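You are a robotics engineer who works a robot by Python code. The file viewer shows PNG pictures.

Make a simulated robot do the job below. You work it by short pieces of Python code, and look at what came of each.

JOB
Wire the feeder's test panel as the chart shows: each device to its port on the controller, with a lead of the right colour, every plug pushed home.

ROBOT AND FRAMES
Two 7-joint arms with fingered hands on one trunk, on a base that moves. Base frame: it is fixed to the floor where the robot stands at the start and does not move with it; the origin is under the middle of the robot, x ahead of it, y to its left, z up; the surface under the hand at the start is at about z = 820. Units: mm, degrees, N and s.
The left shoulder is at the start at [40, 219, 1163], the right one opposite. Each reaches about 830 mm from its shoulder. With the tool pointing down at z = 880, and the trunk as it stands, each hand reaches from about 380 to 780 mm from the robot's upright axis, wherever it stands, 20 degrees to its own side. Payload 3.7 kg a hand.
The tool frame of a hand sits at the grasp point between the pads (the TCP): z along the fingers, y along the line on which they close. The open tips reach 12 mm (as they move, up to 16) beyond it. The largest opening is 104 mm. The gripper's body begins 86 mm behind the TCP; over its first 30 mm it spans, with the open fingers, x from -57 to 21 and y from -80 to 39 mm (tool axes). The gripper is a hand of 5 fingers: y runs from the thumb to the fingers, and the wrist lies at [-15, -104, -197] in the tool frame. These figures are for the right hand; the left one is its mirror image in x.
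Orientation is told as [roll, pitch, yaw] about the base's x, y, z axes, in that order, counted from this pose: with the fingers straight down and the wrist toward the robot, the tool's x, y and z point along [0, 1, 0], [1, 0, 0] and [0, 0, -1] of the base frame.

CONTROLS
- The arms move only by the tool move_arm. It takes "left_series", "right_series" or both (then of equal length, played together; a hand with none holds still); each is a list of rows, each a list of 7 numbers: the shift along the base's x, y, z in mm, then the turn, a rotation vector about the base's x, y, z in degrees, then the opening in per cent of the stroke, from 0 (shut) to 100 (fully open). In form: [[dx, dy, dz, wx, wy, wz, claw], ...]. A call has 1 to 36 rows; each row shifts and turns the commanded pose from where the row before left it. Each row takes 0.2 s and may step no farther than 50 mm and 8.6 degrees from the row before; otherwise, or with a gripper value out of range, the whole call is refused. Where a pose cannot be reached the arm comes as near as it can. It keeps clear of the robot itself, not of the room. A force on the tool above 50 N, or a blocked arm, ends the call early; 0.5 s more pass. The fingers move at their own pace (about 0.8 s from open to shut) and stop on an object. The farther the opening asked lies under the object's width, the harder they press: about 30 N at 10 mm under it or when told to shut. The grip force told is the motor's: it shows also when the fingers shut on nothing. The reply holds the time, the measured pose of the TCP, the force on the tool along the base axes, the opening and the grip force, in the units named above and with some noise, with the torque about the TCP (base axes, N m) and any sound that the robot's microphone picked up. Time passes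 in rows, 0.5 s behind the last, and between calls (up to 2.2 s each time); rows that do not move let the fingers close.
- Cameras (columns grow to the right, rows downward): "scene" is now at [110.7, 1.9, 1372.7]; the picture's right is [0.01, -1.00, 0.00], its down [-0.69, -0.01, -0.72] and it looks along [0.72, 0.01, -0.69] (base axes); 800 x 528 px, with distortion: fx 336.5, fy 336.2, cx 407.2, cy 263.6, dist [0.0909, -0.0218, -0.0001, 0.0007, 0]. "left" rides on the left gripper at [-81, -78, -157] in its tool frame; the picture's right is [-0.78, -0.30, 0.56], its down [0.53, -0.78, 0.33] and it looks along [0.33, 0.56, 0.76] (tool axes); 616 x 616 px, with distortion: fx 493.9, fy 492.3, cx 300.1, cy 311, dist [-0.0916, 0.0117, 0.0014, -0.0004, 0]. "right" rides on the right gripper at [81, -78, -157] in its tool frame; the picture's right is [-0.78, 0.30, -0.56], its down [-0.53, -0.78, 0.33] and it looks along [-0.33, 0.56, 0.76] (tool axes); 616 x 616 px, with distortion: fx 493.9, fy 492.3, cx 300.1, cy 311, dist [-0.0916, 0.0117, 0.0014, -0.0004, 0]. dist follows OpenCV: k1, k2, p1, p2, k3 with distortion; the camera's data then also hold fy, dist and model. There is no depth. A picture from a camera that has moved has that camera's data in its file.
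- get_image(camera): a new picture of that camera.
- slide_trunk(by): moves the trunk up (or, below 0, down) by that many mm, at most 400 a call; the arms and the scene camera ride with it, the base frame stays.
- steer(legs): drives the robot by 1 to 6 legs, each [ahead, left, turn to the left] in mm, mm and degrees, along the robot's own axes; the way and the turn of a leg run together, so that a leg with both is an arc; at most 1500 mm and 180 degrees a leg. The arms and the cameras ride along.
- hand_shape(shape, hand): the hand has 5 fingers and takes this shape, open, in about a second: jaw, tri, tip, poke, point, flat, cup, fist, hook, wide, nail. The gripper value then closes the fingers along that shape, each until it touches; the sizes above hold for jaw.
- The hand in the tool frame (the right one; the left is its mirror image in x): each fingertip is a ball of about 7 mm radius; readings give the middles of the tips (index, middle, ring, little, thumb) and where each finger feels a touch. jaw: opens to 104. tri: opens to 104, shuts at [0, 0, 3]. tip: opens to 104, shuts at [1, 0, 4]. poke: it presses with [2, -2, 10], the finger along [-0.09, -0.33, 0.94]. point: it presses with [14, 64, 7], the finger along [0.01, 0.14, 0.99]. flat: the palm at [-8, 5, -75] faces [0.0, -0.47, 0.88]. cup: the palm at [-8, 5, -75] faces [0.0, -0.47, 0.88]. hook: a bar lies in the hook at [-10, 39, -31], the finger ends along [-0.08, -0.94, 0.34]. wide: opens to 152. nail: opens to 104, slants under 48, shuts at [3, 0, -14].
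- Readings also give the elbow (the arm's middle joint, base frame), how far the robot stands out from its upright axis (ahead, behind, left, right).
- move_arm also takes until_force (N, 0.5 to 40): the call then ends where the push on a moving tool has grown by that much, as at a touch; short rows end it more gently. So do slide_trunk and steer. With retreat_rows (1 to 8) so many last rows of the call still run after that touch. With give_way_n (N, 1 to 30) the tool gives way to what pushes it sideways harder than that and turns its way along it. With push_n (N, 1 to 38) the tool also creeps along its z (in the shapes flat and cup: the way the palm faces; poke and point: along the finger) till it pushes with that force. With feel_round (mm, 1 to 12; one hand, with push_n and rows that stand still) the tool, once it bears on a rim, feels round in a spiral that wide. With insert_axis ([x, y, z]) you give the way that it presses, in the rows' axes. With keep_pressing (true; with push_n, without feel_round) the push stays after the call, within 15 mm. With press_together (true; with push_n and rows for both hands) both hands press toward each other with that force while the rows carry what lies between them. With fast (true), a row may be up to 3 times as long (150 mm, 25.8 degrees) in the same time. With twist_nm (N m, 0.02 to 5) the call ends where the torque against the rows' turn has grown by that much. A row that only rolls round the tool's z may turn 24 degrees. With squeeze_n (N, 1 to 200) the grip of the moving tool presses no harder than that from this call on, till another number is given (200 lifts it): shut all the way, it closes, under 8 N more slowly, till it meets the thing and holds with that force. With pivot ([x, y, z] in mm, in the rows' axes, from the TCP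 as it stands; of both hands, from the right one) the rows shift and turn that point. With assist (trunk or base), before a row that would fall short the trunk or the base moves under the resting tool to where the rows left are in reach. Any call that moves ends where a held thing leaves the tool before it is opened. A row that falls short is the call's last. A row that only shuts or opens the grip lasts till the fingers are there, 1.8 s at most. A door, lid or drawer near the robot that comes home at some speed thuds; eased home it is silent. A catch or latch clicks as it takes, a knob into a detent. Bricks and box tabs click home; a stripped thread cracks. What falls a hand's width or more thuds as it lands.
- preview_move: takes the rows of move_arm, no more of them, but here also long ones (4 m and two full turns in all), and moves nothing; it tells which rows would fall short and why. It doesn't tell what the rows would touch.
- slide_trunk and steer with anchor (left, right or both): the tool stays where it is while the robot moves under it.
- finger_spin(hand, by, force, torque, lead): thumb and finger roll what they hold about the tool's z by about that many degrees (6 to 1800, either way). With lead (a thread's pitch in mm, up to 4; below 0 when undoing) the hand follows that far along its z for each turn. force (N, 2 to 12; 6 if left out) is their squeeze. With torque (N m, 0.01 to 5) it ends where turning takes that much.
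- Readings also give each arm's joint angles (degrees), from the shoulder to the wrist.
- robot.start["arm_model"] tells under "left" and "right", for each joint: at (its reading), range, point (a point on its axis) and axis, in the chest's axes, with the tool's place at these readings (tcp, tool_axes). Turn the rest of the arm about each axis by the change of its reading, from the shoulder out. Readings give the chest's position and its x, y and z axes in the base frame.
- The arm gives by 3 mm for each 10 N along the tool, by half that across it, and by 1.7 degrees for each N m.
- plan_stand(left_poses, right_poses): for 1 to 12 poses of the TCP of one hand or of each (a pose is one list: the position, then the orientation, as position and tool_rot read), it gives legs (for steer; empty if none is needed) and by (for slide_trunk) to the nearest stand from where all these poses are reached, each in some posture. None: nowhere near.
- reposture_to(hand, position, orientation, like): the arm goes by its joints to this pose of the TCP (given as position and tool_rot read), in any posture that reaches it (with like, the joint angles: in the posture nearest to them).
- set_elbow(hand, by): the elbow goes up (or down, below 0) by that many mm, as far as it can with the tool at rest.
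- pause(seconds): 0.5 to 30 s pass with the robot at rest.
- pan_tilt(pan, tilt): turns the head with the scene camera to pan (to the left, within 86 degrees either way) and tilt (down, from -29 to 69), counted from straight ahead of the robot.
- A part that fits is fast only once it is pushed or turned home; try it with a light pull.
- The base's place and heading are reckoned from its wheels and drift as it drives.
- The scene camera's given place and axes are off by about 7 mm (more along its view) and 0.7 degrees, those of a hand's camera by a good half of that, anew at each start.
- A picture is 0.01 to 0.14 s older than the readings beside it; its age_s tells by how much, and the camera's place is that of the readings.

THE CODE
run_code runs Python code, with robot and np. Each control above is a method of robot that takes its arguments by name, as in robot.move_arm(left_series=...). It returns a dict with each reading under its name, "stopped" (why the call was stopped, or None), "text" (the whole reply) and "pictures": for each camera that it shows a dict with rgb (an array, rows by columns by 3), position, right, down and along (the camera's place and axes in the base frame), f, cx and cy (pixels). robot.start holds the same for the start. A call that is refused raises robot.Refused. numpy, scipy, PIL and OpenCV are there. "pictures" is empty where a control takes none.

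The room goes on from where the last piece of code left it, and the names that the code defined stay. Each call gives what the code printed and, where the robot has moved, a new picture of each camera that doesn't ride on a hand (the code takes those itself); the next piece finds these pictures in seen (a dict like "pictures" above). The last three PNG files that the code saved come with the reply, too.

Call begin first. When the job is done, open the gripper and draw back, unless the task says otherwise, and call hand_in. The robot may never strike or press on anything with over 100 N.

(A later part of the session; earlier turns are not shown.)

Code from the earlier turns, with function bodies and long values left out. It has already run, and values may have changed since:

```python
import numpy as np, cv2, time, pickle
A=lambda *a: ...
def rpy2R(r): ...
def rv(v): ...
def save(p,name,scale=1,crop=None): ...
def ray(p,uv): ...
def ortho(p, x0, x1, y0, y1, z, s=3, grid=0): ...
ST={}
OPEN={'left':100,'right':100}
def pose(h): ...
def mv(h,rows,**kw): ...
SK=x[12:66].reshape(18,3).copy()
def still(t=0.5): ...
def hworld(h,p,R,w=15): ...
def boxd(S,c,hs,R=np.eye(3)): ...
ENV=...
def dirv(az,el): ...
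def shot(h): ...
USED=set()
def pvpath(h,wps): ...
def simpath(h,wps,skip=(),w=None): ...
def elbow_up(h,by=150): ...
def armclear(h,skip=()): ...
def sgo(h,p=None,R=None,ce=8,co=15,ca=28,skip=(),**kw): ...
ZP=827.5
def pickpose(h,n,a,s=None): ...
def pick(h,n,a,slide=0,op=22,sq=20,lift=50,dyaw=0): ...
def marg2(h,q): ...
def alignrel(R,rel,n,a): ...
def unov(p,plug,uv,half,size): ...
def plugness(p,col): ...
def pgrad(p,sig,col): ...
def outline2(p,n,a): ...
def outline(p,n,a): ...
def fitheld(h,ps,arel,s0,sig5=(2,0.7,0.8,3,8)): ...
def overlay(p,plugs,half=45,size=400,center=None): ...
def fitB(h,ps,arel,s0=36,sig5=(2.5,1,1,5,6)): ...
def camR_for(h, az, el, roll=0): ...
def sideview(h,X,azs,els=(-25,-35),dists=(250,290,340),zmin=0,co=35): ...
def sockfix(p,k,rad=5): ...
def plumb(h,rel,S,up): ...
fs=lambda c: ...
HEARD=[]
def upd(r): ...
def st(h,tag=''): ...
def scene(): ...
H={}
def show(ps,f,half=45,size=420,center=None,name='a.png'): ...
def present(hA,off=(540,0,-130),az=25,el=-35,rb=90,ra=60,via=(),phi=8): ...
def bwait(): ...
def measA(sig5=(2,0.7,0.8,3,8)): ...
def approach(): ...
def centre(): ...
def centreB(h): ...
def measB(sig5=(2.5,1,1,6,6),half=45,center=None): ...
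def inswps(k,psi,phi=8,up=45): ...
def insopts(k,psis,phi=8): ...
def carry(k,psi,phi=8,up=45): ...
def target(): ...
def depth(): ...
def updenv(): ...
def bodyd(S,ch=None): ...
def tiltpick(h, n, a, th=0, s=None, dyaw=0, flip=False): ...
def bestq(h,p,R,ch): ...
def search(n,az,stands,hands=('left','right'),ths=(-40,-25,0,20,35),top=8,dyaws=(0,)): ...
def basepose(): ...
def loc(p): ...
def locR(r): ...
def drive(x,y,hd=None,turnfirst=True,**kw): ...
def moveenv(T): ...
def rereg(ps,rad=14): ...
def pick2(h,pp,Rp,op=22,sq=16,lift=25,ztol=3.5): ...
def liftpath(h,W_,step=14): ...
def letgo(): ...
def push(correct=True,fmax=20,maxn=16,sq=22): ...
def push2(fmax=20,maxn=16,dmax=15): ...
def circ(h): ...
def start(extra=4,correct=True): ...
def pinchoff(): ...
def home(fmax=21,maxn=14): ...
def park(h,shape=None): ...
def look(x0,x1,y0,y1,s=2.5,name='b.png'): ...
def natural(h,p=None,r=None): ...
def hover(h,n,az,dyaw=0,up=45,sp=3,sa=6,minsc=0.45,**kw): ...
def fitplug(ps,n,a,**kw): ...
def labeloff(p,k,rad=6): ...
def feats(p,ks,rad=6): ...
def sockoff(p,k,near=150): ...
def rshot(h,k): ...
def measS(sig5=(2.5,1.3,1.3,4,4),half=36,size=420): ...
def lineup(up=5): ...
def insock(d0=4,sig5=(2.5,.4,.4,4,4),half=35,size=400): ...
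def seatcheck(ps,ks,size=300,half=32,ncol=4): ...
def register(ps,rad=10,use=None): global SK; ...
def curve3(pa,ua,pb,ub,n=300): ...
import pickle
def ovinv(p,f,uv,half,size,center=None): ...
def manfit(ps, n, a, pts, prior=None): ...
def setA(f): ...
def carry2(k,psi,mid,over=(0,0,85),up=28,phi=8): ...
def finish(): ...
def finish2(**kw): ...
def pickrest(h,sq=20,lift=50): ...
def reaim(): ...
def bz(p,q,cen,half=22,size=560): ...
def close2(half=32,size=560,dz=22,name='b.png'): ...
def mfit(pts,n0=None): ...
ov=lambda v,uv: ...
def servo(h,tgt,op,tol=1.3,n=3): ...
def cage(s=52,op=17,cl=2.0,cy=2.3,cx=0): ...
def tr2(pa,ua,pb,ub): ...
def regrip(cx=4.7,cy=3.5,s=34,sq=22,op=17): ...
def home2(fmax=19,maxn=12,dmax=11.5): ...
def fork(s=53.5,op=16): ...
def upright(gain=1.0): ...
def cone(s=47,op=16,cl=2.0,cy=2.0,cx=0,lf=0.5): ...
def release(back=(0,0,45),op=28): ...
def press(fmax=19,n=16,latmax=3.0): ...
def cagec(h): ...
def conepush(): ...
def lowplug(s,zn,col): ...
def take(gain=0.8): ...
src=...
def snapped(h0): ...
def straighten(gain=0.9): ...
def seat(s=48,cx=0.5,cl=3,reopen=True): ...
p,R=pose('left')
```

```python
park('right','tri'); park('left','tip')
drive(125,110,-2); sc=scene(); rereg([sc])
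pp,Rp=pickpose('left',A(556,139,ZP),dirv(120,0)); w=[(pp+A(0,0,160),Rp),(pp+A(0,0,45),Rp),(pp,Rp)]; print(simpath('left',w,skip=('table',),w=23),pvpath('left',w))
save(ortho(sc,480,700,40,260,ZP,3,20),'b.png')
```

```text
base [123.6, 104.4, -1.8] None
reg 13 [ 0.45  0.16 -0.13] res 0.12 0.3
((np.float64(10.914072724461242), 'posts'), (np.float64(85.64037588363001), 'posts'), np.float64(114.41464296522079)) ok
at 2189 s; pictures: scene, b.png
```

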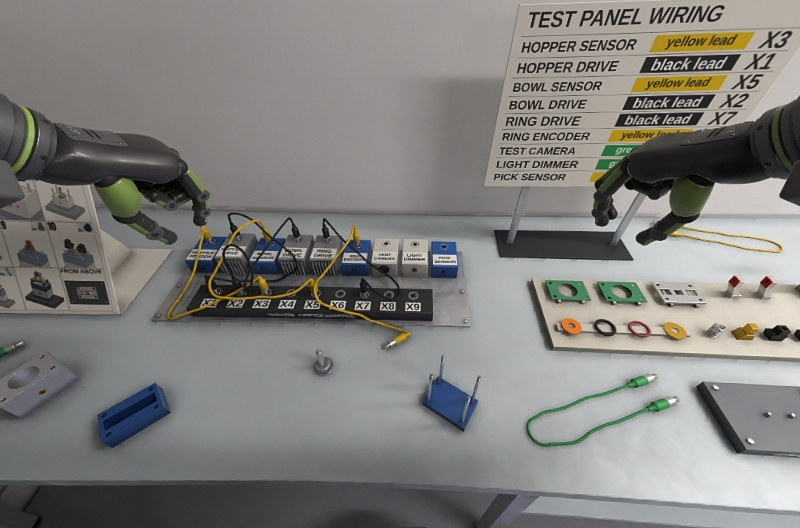

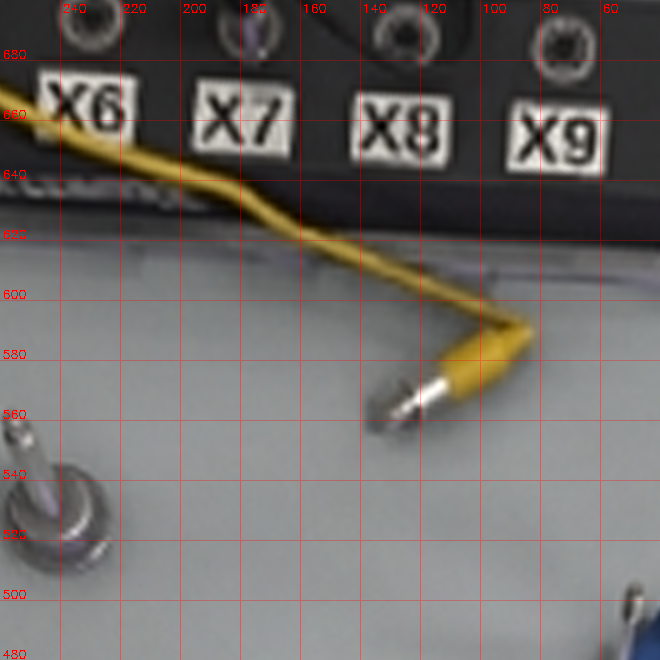

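```python
pp,Rp=pickpose('left',A(560,134,ZP),dirv(120,0)); sgo('left',pp+A(0,0,160),Rp); PL=hover('left',(560,134),120); print(armclear('left'))
pp,Rp=pickpose('left',*PL); print(simpath('left',[(pp,Rp)],skip=('table',),w=23)); save(shot('left')['rgb'],'a.png')
```

```text
plug [560.85 132.52 827.5 ] [121.   0.] 0.65
(np.float64(128.07727318249522), 'posts')
((np.float64(7.747181438974735), 'posts'), (np.float64(86.09096381635678), 'posts'), np.float64(139.35012672292314))
at 2194 s; pictures: scene, h.png, a.png
```

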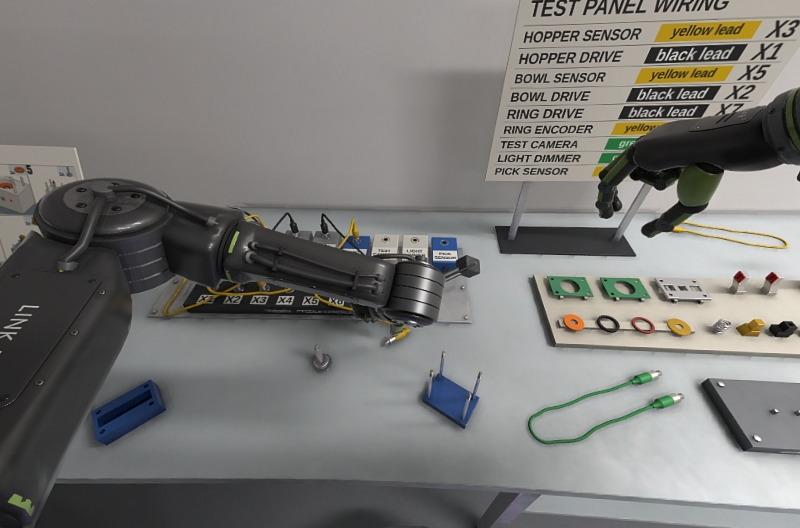

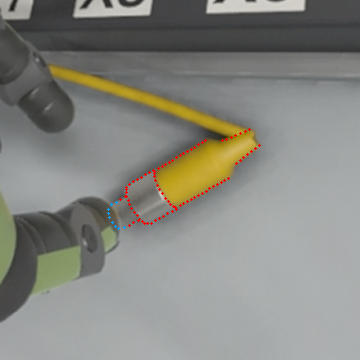

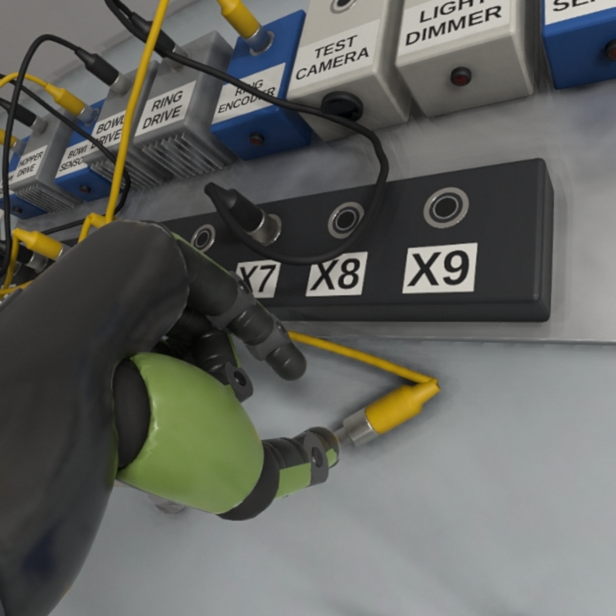

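```python
sc=scene(); P=[]
for ub,ut in(((441,377),(444,353)),((429,396),(431,371)),((473,396),(480,374)),((464,418),(470,394))):
    d=np.ravel(ray(sc,ub)); b=sc['position']+d*(832-sc['position'][2])/d[2]; d=np.ravel(ray(sc,ut)); t=(b[:2]-sc['position'][:2])@d[:2]/(d[:2]@d[:2]); top=sc['position']+d*t; P.append(top); print(b.round(),top.round())
S=hworld('left',pp,Rp,23)
for q in P: print(boxd(S,A(q[0],q[1],(q[2]+820)/2),A(5,5,(q[2]-820)/2+5),np.eye(3)).min())
print(ENV['posts'][0])
```

```text
[490.  33. 832.] [490.  34. 910.]
[459.  56. 832.] [459.  57. 916.]
[457. -15. 832.] [457. -16. 907.]
[424.   5. 832.] [424.   6. 916.]
42.30239972064153
44.801521172438726
86.47622101880859
74.80333603824414
[466.95  26.47 870.  ]
at 2194 s; pictures: none, as the robot has not moved
```

```python
ENV['posts']=(A(457,20,870),A(38,42,48),np.eye(3))
pick('left',*PL,sq=20)
sgo('left',A(600,130,960),step=12); sgo('left',A(640,130,1040),rpy2R([0,-10,-10]),step=14); st('left')
drive(131,330,-2); sc=scene(); rereg([sc]); st('left')
present('left'); approach()
```

```text
touch True 832.1 [[-2.9, 19.9, 11.8], None, None, None, None]
left p [570.8, 116.1, 831.9] rot [-0.2, 0.4, 31.1] F [0.1, 0.4, -0.3] w 10.0 gf 20.1 q [85, 11, -109, 103, 52, -95, 131] stop None
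[[-0.9, 6.0, 3.1], None, None, None, [0.4, -7.5, 3.6]]
left p [571.9, 115.6, 882.7] rot [-0.1, 0.4, 31.1] F [-0.1, -0.1, 0.0] w 10.0 gf 20.5 q [90, 12, -104, 106, 57, -100, 129] stop None
[[-1.0, 6.5, 2.6], None, None, None, [0.5, -7.6, 2.5]]
 [640.5, 128.5, 1041.1] [0.7, 1.6, 0.0] w 10.0 gf 20.4 [[-1.0, 5.6, 2.5], [-1.0, -8.0, 1.9]] 
base [130.6, 333.0, -2.0] None
reg 14 [-2.18 -2.73 -0.09] res 0.09 0.34
 [645.2, 353.1, 1039.2] [0.2, -0.1, -1.0] w 9.6 gf 19.7 [[-1.1, 6.4, 3.7], [-1.0, -7.4, 2.4]] 
inA [18.35  1.66  2.83] [ 0.99  0.1  -0.03] 0.49 off [-1.12  0.13 -1.68] inB [62.78  2.61 44.46] [-0.22 -0.07  0.97]
approach stopped stopped in row 7 (right hand): the force on the tool changed by as much as was asked (hand on the other arm); the commanded pose now lies on the row's line, as far along as the tool got
inA [16.08 -0.35  1.87] [ 0.99  0.04 -0.1 ] 0.4 off [ 0.94 -1.04 -1.24] inB [ 1.7  -2.62  4.23] [-0.16  0.09  0.98]
at 2220 s; pictures: scene, a.png
```

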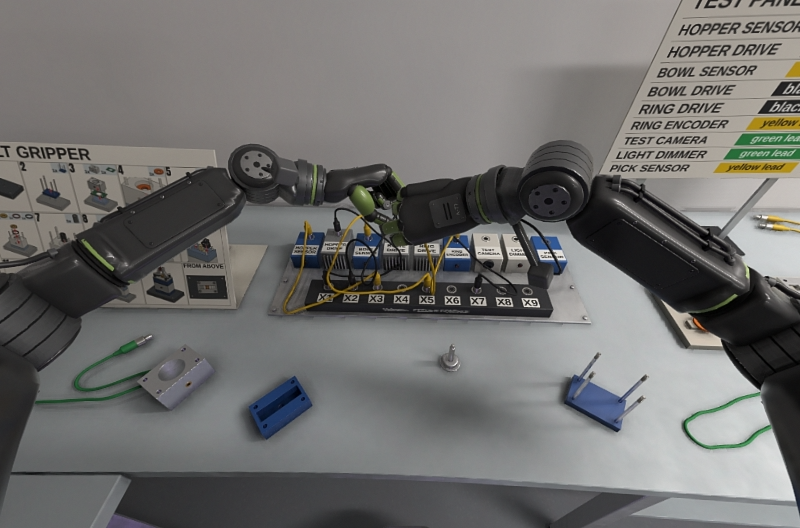

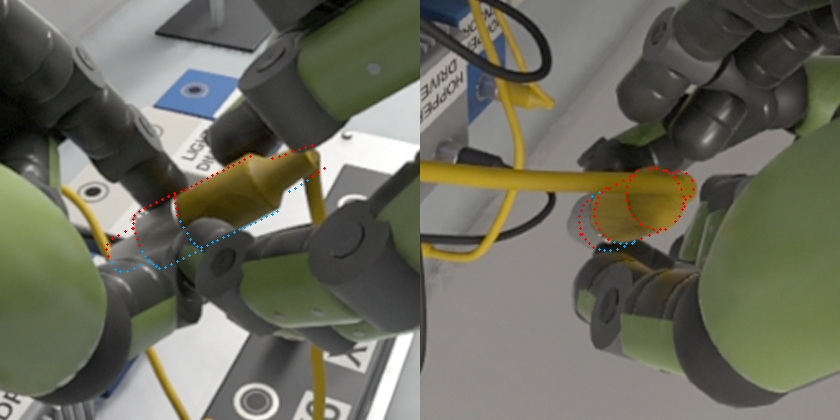

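```python
H['cB']=A(1.0,-2.0,1.9); take(gain=0.9); st('right'); insopts(12,[0,20,40])
```

```text
2.5% [640.3, 301.3, 1047.2] [1.58, -0.81, 0.07] w 8.8 gf 13.1 [[5.1, 6.8, 2.8], [-5.6, 5.4, 6.6], [1.4, -6.5, 2.1]] 
    [[8.4, 10.8, 4.2], [-8.9, 8.4, 3.3], [0.0, -10.9, 2.2]]
alone [640.1, 301.5, 1046.9] [-0.2, -0.4, -0.1] w 8.1 gf 11.9 [[5.9, 7.5, 3.3], [-5.3, 6.1, 4.6], [-1.0, -5.6, 2.9]] 
    [[8.1, 9.3, 3.8], [-8.6, 8.6, 3.0], [0.4, -11.1, 2.6]]
inB [ 0.38  1.32 40.81] [-0.01 -0.01  1.  ] 0.49 off [ 1.26 -0.41  1.61]
 [638.4, 303.2, 1047.6] [-0.1, 0.5, 0.2] w 8.0 gf 10.8 [[5.5, 6.7, 3.7], [-4.8, 6.2, 4.0], [-0.9, -5.9, 2.8]] 
0 hand -12 cab arm -15 posts other 38 ok
20 hand -21 cab arm -1 posts other 75 ok
40 hand -30 cab arm 17 posts other 74 ok
at 2228 s; pictures: scene, a.png
```

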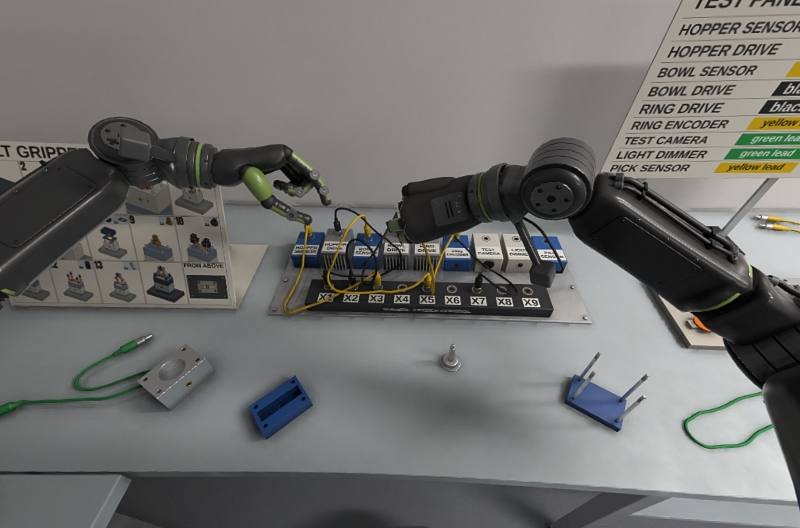

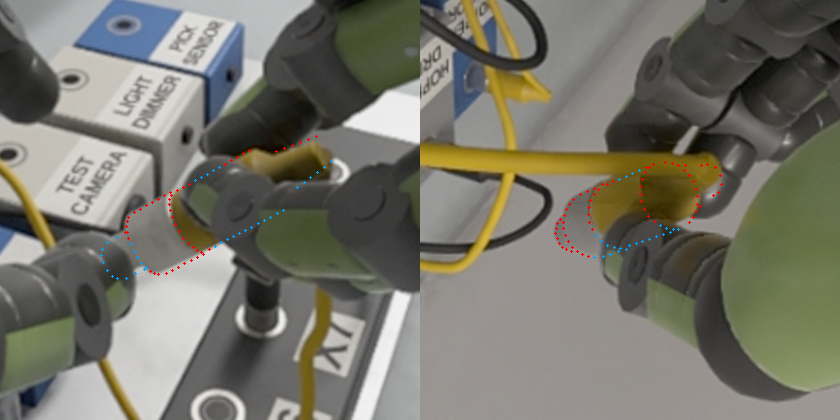

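```python
print(elbow_up('right',160),ST['right_elbow']); cab=ENV.pop('cab'); insopts(12,[0,15,30]); ENV['cab']=cab
```

```text
164.0 [394.4, -96.5, 1224.4]
0 hand 16 plug13 arm 122 posts other 38 ok
15 hand 20 plug13 arm 144 posts other 71 ok
30 hand 17 plug11 arm 154 plug15 other 74 ok
at 2230 s; pictures: scene
```

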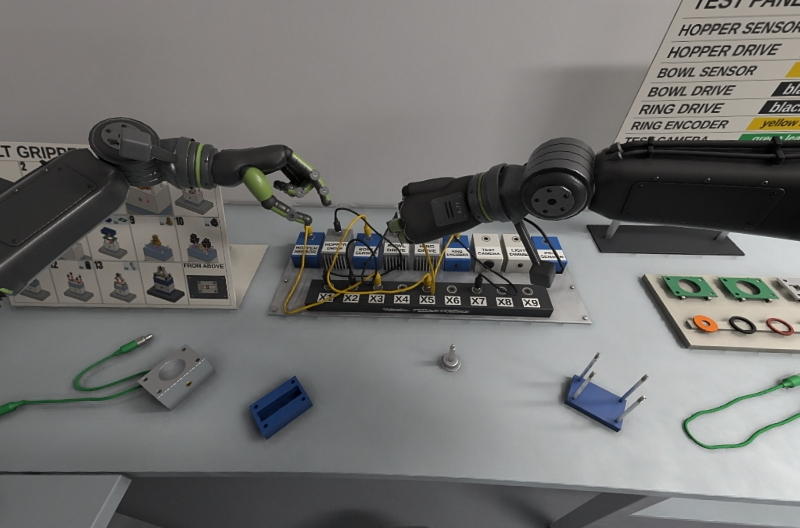

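```python
cab=ENV.pop('cab'); carry2(12,15,(700,305,1030),over=(25,0,85),up=45); ENV['cab']=cab
sideview('left',SK[12]+A(0,0,30),[-55,-70,-40,-25],els=(-25,-35,-45),zmin=935,dists=(290,340,400)); measS(half=70,size=560); print(armclear('right',skip=('cab',)))
```

```text
ok ((np.float64(38.407605214554756), 'plug11'), (np.float64(189.493812629662), 'posts'), np.float64(74.85695739833747))
 [673.8, 320.5, 939.9] [-0.1, 1.2, -0.1] w 6.1 gf 10.8 [[7.4, 6.6, 3.6], [-5.5, 5.2, 4.0], [-0.4, -4.8, 3.2]] 
view 340 -55 -35 25
reg [-0.4   0.54] 6 [-0.36 -0.07] 5 inB [ 0.02 -0.23 39.81] [-0.02 -0.07  1.  ] 0.57 nose-sock [-2.14  0.36 45.3 ] axis [-0.05 -0.03 -1.  ]
(np.float64(184.21338056981403), 'posts')
at 2240 s; pictures: scene, a.png
```

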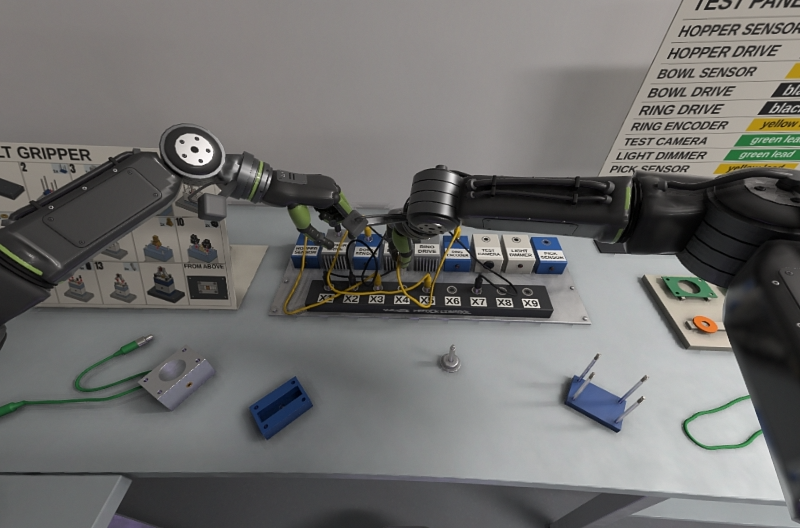

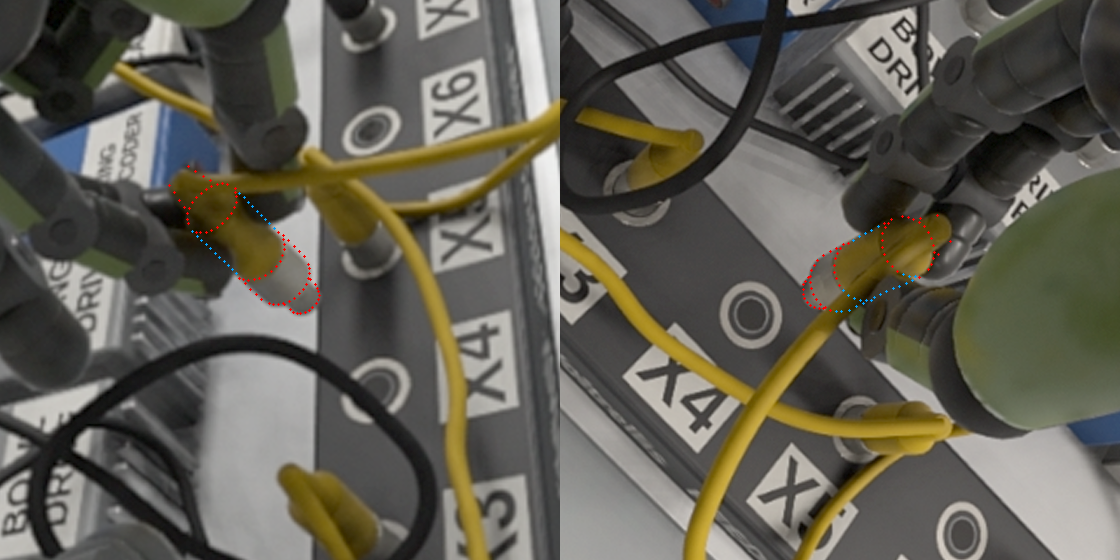

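```python
p,R=alignrel(pose('right')[1],H['relB'],H['S']+A(0,0,-16),A(0,0,-1)); r=simpath('right',[(p,R)],skip=('cab','ctrl')); print(r)
if r[2]>12: lineup(up=18); lineup(up=5)
```

```text
((np.float64(17.425948920404814), 'plug13'), (np.float64(144.60183037201585), 'posts'), np.float64(48.839624216748646))
reg [-0.42  0.55] 6 [0.15 0.21] 5 inB [-1.19  1.1  39.53] [-0.07 -0.04  1.  ] 0.47 nose-sock [ 0.35 -2.45 19.43] axis [ 0.03 -0.03 -1.  ]
 [673.2, 317.4, 913.7] [0.29, 0.06, 0.02] w 6.1 gf 11.0 [[7.0, 7.4, 4.8], [-5.5, 5.6, 3.7], [-0.5, -4.9, 3.1]] 
reg [-0.41  0.55] 4 [ 0.58 -1.53] 4 inB [-2.13  0.22 37.34] [-0.03 -0.07  1.  ] 0.44 nose-sock [-0.6   1.1   5.97] axis [-0.03  0.02 -1.  ]
 [674.5, 319.1, 898.2] [-0.21, -0.24, 0.18] w 6.1 gf 11.3 [[6.8, 7.6, 4.4], [-7.0, 5.3, 3.8], [-0.8, -4.8, 2.6]]
at 2244 s; pictures: scene, a.png
```

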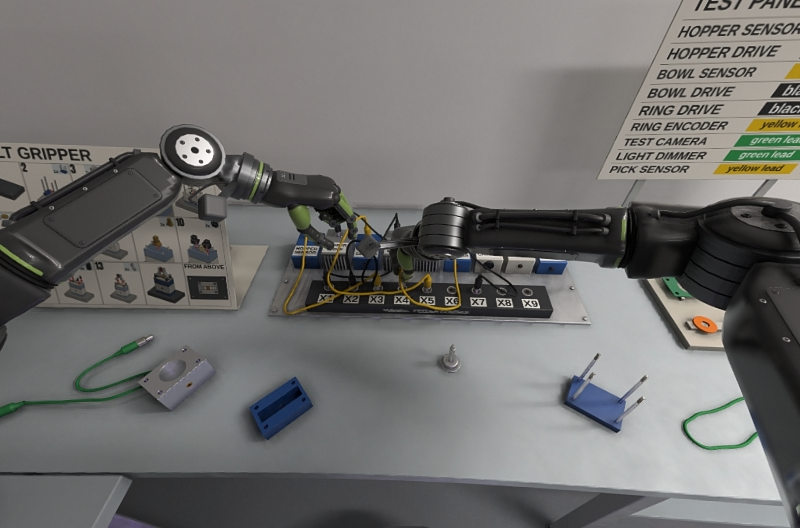

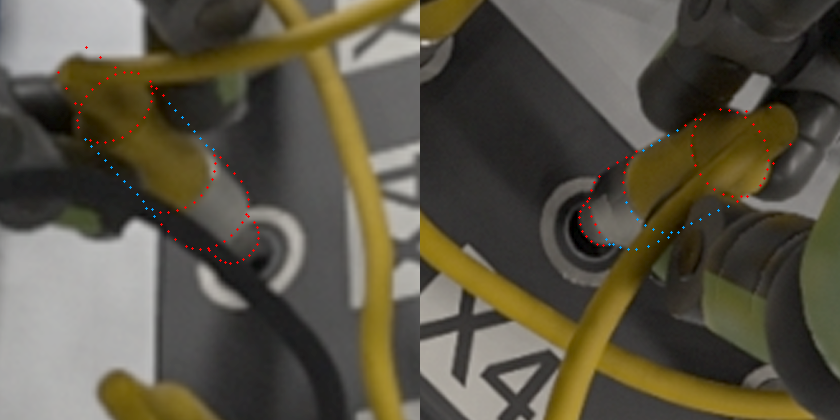

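```python
op=OPEN['right']; mv('right',[[0.4,-0.6,0,0,0,0,op],[0,0,0,0,0,0,op]]); start(correct=False)
if H['d']>2.5 and H['ax'][2]<-0.985: ok=seat(); print(ok)
```

```text
-0.6:[0.1, -0.2, 4.0] 1.5:[0.5, -0.3, 4.3] 2.9:[-0.0, -0.8, 6.1] 3.1:[0.3, -0.3, 7.7]
 [676.1, 317.9, 889.1] [0.26, -0.28, 7.69] w 6.2 gf 11.3 [[7.3, 5.6, 3.2], [-6.2, 5.5, 4.4], [-0.6, -5.1, 3.5]] 
in socket: depth 3.8 axis [-0.02  0.01 -1.  ] 0.44 5 4
in socket: depth 4.2 axis [ 0.   -0.02 -1.  ] 0.49 5 4
placed [673.8, 319.2, 901.1] [0.0, -0.3, 0.0] w 15.1 gf 0.0 [] 
   tgt [674.07 318.97 902.09]
10% [673.0, 320.4, 903.0] [0.08, -0.11, 1.23] w 10.8 gf 5.1 [[4.6, 7.4, 4.8], [-4.4, 6.7, 9.9], [0.5, -3.4, 6.0]] 
    [[8.8, 10.7, 2.7], [-8.8, 10.9, 3.1], [1.4, -7.3, 1.6]]
6% [673.1, 320.3, 903.2] [-0.03, 0.05, 3.31] w 8.7 gf 4.6 [[4.9, 6.9, 3.8], [-4.5, 7.0, 9.9], [-0.1, -3.9, 7.3]] 
    [[9.2, 9.9, 3.0], [-8.7, 10.1, 2.3], [1.2, -6.2, 2.6]]
3% [673.1, 320.3, 903.2] [0.44, -0.16, 3.04] w 8.7 gf 4.9 [[5.2, 7.4, 3.9], [-5.2, 7.0, 10.6], [-0.9, -3.9, 7.3]] 
    [[9.2, 9.9, 3.0], [-8.7, 10.1, 2.3], [1.2, -6.2, 2.6]]
in socket: depth 4.2 axis [-0.01 -0.06 -1.  ] 0.47 5 5
moved [-0.5 -2.7  0. ] [672.4, 316.3, 903.6] [0.19, 0.57, 3.37] w 7.7 gf 10.3 [[4.3, 6.8, 6.1], [-4.0, 6.0, 9.3], [1.1, -2.0, 4.6]] 
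  >> heard snap
903.6:[1.2, -0.0, 5.9] 903.0:[0.7, -0.1, 8.4] 902.2:[0.7, -0.2, 10.9] 898.3:[0.4, -0.1, 8.9] 896.8:[0.1, -0.3, 10.2] 896.7:[-0.2, -0.9, 13.3]
 [672.9, 317.6, 896.7] [-0.18, -0.89, 13.34] w 5.7 gf 8.3 [[6.0, 6.2, 5.9], [-5.4, 6.0, 10.2], [1.3, -2.6, 4.7]] 
SNAP
897.6:[-1.4, -1.0, 15.0] 897.5:[-2.0, -0.9, 17.4]
 [673.7, 316.0, 897.5] [-2.01, -0.93, 17.4] w 5.8 gf 7.9 [[6.3, 6.6, 6.0], [-2.8, 6.1, 10.3], [0.8, -3.3, 6.3]] 
no snap
True
at 2267 s; pictures: scene, a.png, b.png
```

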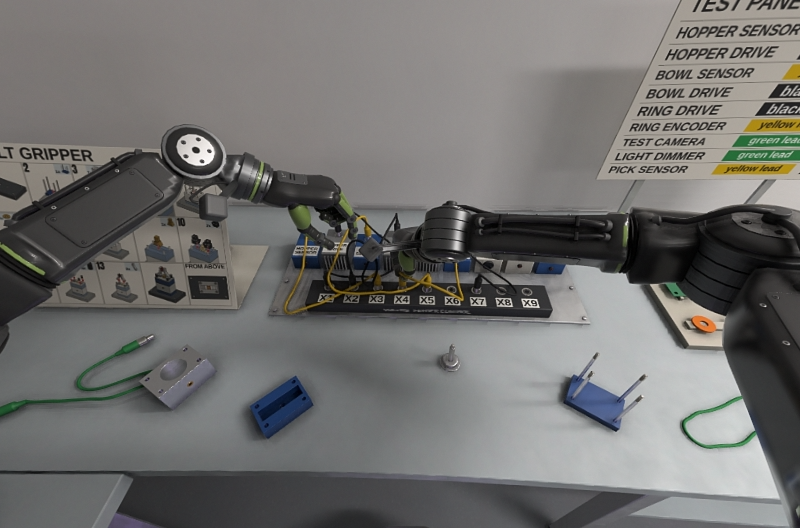

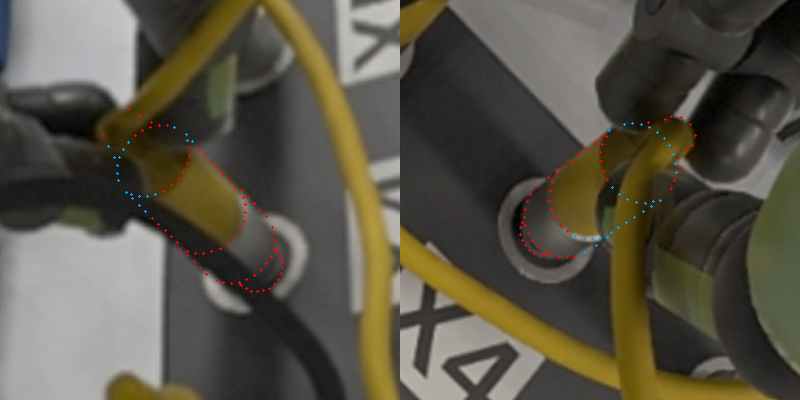

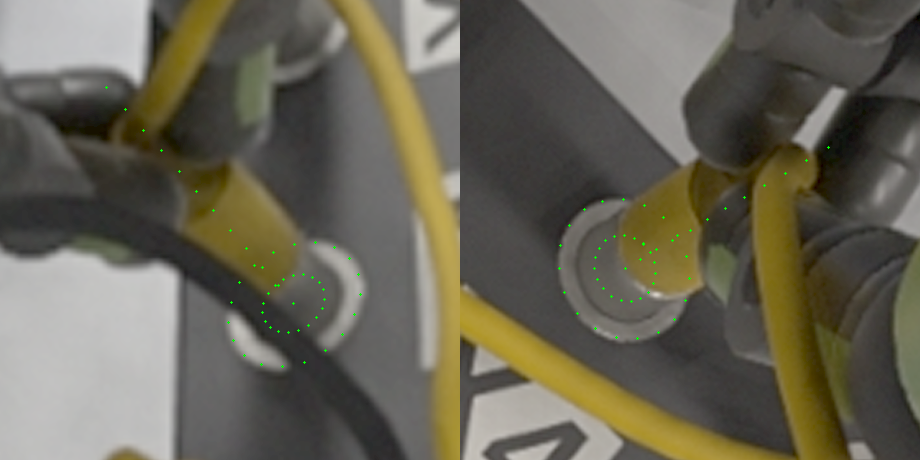

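```python
src='''
_outl2=outline2
ZCUT=[None]
def outline2(p,n,a):
    r=_outl2(p,n,a)
    if ZCUT[0] is None: return r
    k=r[0][:,2]>ZCUT[0]; return tuple(x[k] for x in r)
_insock=insock
def insock(*a,**k):
    ZCUT[0]=SK[H['k']][2]+0.3
    try: return _insock(*a,**k)
    finally: ZCUT[0]=None
'''
open('lib27.py','a').write(src); exec(src)
release(back=(3,-6,55))
p,R=pose('left'); sgo('left',p+A(-20,20,60),step=12)
p,R=pose('right'); sgo('right',p+A(-10,-10,70),step=12,ce=-40)
park('right','tip'); park('left','tri')
pickle.dump(dict(SK=SK,USED=USED,ENV=ENV),open('state2.pkl','wb'))
sc=scene(); save(cv2.resize(sc['rgb'][190:340,260:600],None,fx=3.5,fy=3.5,interpolation=cv2.INTER_CUBIC),'b.png')
```

```text
away [676.0, 310.4, 947.6] [-0.2, -0.4, 0.2] w 30.2 gf 0.1 [] 
in socket: depth 9.6 axis [ 0.    0.02 -1.  ] 0.59 6 4
at 2290 s; pictures: scene, a.png, b.png
```

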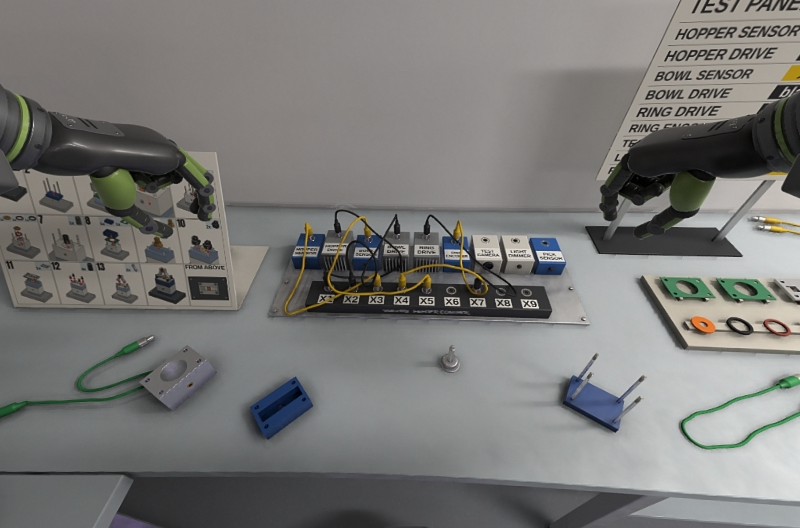

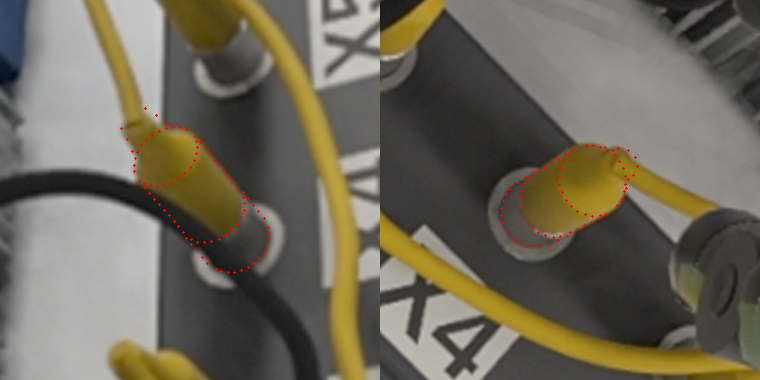

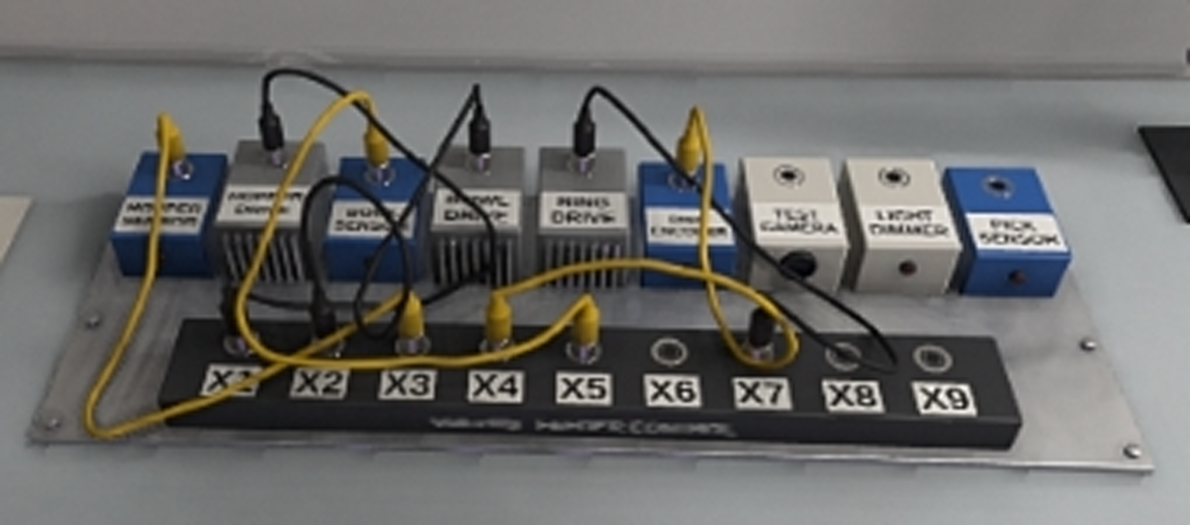

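```python
COL='green'; drive(50,330,-2); drive(40,-60,-2); sc=look(360,660,-440,-40,2.3); rereg([sc],rad=20)
```

```text
base [50.5, 329.6, -2.0] None
base [41.5, -49.0, -2.1] None
reg 12 [ 5.43  0.28 -0.37] res 0.1 0.41
at 2295 s; pictures: scene, b.png
```

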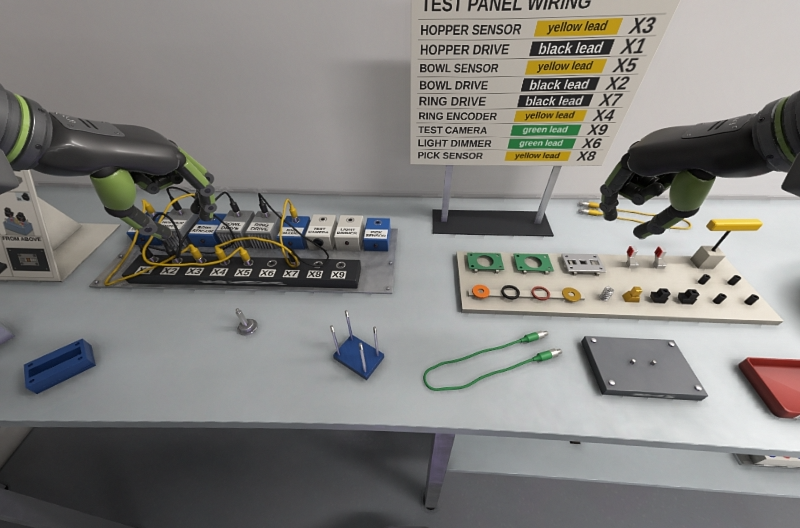

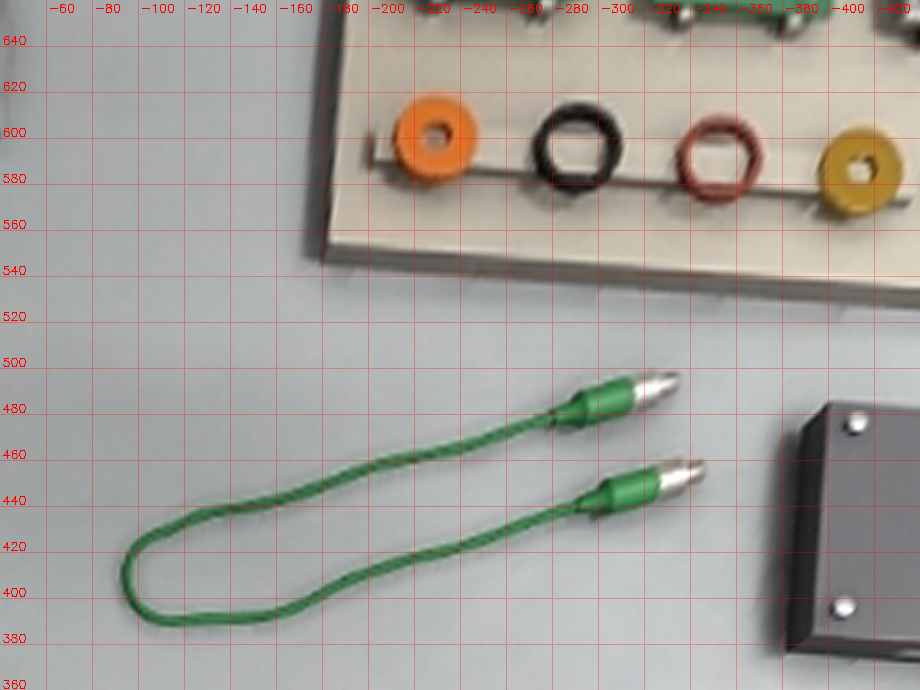

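```python
ENV['jig']=(A(428,-465,835),A(58,85,17),rv([0,0,-3])); ENV['tray']=(A(625,-465,842),A(90,295,22),rv([0,0,-3.5]))
pp,Rp=pickpose('right',A(495,-335,ZP),dirv(-74,0)); w=[(pp+A(0,0,160),Rp),(pp+A(0,0,45),Rp),(pp,Rp)]; print(simpath('right',w,skip=('table',),w=23),pvpath('right',w))
sgo('right',*w[0]); PL=hover('right',(495,-335),-74); print(armclear('right'),ST['right_elbow'])
```

```text
((np.float64(14.532625624102746), 'tray'), (np.float64(143.40832548512947), 'jig'), np.float64(328.21194747836967)) ok
plug [ 495.88 -333.84  827.5 ] [-73.3   0. ] 0.7
(np.float64(186.13911410593656), 'jig') [194.7, -559.3, 1140.4]
at 2299 s; pictures: scene, h.png
```

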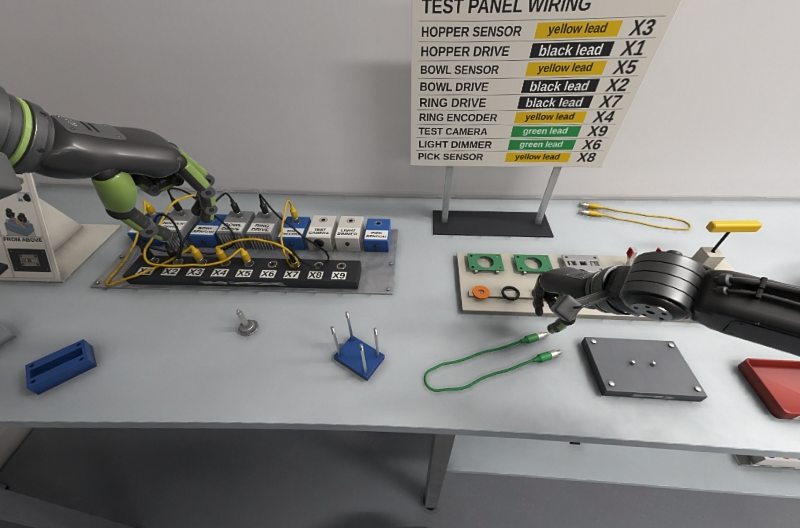

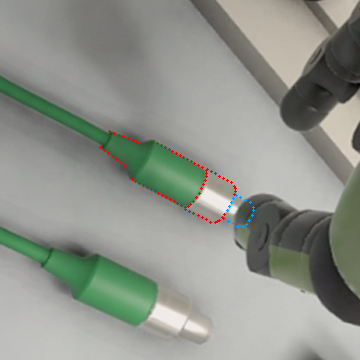

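```python
import inspect
import glob,re,os
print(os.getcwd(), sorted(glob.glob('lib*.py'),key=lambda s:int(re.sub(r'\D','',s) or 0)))
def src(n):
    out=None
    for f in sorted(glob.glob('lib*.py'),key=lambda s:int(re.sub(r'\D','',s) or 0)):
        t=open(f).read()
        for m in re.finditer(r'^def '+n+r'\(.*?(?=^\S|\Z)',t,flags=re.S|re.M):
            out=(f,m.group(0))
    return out
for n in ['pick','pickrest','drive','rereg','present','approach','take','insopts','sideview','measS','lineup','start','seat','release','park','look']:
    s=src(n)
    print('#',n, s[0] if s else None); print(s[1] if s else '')
```

```text
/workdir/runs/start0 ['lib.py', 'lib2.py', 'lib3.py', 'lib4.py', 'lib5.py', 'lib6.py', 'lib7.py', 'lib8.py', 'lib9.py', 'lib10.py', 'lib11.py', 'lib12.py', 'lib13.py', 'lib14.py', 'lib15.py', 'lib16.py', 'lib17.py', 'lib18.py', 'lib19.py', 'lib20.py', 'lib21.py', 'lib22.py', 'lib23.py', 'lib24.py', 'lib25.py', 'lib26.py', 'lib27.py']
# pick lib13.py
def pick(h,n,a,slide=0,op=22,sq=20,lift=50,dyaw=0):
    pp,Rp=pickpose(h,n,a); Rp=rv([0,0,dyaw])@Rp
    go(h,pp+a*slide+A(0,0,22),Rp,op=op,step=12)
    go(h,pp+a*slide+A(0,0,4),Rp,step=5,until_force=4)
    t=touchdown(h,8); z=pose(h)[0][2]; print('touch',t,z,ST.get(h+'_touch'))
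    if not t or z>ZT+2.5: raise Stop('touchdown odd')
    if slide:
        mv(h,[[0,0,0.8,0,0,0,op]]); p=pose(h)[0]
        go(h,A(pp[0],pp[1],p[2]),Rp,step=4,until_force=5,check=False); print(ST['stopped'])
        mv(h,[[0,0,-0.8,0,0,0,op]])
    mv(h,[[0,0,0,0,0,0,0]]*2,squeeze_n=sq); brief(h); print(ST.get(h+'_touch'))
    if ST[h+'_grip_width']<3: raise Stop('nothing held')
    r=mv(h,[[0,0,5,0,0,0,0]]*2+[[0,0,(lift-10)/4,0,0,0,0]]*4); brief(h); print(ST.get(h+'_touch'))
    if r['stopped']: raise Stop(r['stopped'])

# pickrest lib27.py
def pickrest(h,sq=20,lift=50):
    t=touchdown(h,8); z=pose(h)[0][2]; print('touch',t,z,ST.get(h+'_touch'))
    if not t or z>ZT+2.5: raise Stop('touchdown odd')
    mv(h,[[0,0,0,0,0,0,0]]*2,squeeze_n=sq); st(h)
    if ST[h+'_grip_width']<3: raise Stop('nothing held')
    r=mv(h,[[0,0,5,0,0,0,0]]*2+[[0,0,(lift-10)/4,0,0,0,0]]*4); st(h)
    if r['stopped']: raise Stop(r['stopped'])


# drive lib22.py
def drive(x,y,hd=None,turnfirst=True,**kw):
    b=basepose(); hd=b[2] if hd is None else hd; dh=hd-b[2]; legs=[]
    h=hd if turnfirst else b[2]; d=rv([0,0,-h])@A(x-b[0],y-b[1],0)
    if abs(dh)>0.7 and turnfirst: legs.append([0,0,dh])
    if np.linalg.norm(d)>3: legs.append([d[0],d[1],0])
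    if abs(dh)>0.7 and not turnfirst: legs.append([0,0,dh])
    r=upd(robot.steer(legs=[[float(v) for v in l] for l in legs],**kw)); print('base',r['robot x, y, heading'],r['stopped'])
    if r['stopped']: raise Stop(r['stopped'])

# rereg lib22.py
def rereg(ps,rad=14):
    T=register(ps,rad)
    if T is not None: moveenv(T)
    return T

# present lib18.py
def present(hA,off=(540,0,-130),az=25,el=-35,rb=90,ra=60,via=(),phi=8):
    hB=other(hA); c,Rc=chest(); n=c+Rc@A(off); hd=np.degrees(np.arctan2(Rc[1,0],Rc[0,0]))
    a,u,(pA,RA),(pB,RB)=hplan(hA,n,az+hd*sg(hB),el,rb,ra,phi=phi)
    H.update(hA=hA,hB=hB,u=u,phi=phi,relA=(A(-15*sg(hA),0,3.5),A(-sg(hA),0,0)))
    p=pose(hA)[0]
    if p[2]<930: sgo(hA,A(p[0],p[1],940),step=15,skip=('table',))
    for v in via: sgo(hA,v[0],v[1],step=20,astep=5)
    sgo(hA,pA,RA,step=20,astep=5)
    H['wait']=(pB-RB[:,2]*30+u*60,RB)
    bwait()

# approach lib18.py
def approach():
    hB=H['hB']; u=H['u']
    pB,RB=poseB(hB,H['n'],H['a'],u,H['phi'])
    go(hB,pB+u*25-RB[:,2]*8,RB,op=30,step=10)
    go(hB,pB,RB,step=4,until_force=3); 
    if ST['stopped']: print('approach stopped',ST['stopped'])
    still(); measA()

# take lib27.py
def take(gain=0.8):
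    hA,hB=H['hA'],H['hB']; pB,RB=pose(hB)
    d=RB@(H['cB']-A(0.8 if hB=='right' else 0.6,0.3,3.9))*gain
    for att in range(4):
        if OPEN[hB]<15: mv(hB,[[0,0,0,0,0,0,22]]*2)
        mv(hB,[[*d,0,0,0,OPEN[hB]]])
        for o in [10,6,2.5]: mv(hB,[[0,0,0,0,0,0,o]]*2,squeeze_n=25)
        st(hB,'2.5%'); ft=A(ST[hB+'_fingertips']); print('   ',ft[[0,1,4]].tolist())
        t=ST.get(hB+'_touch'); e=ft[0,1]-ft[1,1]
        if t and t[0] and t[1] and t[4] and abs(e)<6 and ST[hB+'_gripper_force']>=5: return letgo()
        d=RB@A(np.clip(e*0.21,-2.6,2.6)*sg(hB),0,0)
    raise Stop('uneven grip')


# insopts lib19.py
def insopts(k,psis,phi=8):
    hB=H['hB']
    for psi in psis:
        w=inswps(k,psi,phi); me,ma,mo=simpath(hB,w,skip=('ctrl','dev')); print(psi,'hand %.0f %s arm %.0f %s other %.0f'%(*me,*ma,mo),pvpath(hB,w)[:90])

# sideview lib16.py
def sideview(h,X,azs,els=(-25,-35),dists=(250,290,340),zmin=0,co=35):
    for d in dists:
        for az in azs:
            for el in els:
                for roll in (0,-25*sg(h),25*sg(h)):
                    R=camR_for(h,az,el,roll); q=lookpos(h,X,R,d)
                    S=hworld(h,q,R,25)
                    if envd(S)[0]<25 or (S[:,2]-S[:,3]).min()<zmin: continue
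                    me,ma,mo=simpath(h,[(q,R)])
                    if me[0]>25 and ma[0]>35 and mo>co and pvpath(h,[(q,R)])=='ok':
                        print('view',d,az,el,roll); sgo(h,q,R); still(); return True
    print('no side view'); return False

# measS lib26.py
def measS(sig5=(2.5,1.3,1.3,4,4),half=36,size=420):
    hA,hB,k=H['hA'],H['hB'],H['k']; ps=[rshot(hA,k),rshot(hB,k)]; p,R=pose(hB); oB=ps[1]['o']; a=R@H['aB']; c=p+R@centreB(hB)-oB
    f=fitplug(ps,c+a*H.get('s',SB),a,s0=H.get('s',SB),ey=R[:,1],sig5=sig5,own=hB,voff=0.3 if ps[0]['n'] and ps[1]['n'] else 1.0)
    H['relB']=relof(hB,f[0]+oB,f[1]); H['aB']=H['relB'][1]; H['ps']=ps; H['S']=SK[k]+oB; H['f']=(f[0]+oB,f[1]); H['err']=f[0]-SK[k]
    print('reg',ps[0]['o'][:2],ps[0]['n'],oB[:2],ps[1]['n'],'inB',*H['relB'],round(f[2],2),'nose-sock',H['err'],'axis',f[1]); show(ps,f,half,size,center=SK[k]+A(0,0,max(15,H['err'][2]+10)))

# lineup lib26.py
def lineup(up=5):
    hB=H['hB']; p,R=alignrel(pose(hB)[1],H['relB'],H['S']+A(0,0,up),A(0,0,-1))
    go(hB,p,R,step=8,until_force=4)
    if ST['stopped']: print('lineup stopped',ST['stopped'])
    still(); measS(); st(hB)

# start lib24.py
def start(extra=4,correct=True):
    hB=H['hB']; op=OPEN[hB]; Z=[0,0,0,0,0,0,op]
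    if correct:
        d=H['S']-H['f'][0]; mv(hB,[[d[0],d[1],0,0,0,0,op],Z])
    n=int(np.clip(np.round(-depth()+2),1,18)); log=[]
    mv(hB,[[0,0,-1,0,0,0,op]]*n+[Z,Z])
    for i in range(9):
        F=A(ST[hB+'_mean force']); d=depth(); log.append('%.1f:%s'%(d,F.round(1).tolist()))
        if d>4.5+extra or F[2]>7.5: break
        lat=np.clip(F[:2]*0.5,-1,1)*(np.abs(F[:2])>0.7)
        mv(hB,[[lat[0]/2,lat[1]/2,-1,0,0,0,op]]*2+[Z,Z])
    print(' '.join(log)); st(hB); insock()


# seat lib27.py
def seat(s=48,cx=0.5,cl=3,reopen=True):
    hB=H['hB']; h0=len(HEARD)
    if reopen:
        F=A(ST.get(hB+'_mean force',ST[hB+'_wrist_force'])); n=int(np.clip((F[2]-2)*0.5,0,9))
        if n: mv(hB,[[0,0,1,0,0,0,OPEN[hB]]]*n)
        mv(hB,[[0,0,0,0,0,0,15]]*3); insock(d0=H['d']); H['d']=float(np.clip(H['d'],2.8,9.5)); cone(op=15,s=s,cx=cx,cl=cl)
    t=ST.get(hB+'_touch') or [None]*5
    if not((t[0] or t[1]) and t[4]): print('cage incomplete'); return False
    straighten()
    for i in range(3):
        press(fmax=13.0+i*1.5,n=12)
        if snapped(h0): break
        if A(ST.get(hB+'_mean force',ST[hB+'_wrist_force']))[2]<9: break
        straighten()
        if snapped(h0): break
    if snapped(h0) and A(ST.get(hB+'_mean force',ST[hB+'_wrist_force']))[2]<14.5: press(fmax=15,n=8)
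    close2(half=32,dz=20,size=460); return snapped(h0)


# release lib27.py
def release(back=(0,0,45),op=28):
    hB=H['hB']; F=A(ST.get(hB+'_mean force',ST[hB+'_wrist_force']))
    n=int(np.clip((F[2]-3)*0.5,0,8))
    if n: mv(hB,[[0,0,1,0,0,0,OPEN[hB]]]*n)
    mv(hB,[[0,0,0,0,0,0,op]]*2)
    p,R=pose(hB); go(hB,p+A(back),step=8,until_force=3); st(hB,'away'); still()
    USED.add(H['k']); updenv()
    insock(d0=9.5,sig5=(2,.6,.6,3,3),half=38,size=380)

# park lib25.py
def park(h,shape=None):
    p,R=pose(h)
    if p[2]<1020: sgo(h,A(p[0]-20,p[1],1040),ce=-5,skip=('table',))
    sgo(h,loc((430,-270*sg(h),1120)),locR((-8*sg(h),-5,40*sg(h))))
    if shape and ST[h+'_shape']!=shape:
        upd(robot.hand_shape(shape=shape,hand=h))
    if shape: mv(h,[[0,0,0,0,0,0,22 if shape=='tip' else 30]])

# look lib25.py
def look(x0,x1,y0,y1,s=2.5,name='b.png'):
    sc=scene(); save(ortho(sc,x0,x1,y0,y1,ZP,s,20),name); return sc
at 2299 s; pictures: none, as the robot has not moved
```

```python
pick('right',*PL,sq=20)
still()
p=shot('right'); save(p['rgb'],'a.png')
print(pose('right'), ST.get('tool_rot'))
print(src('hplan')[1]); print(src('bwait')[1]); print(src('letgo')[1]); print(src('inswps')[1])
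```

```text
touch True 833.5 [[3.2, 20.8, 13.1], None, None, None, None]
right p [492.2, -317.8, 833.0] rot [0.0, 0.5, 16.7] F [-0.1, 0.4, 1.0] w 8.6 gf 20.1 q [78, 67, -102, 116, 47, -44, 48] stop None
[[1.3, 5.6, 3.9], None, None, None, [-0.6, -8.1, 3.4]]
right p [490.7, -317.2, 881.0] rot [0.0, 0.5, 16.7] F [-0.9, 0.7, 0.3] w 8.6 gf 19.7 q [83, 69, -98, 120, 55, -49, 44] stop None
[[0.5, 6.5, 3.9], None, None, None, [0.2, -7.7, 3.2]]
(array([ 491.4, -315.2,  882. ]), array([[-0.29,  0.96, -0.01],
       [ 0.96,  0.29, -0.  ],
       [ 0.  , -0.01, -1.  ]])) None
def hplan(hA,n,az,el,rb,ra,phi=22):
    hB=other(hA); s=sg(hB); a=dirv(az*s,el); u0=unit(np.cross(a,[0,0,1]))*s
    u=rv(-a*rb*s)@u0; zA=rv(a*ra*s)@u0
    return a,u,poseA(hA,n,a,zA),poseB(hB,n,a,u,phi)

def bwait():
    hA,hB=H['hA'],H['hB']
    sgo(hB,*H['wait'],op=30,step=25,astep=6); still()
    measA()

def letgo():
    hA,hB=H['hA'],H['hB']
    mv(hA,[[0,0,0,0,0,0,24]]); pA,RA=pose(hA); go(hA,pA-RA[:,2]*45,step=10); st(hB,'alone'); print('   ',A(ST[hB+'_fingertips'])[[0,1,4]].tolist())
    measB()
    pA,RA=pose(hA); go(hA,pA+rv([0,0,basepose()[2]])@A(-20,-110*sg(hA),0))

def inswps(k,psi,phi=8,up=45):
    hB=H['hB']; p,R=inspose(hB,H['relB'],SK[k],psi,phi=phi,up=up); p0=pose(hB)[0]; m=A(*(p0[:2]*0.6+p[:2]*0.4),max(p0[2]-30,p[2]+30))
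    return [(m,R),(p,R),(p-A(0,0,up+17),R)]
at 2308 s; pictures: scene, a.png
```

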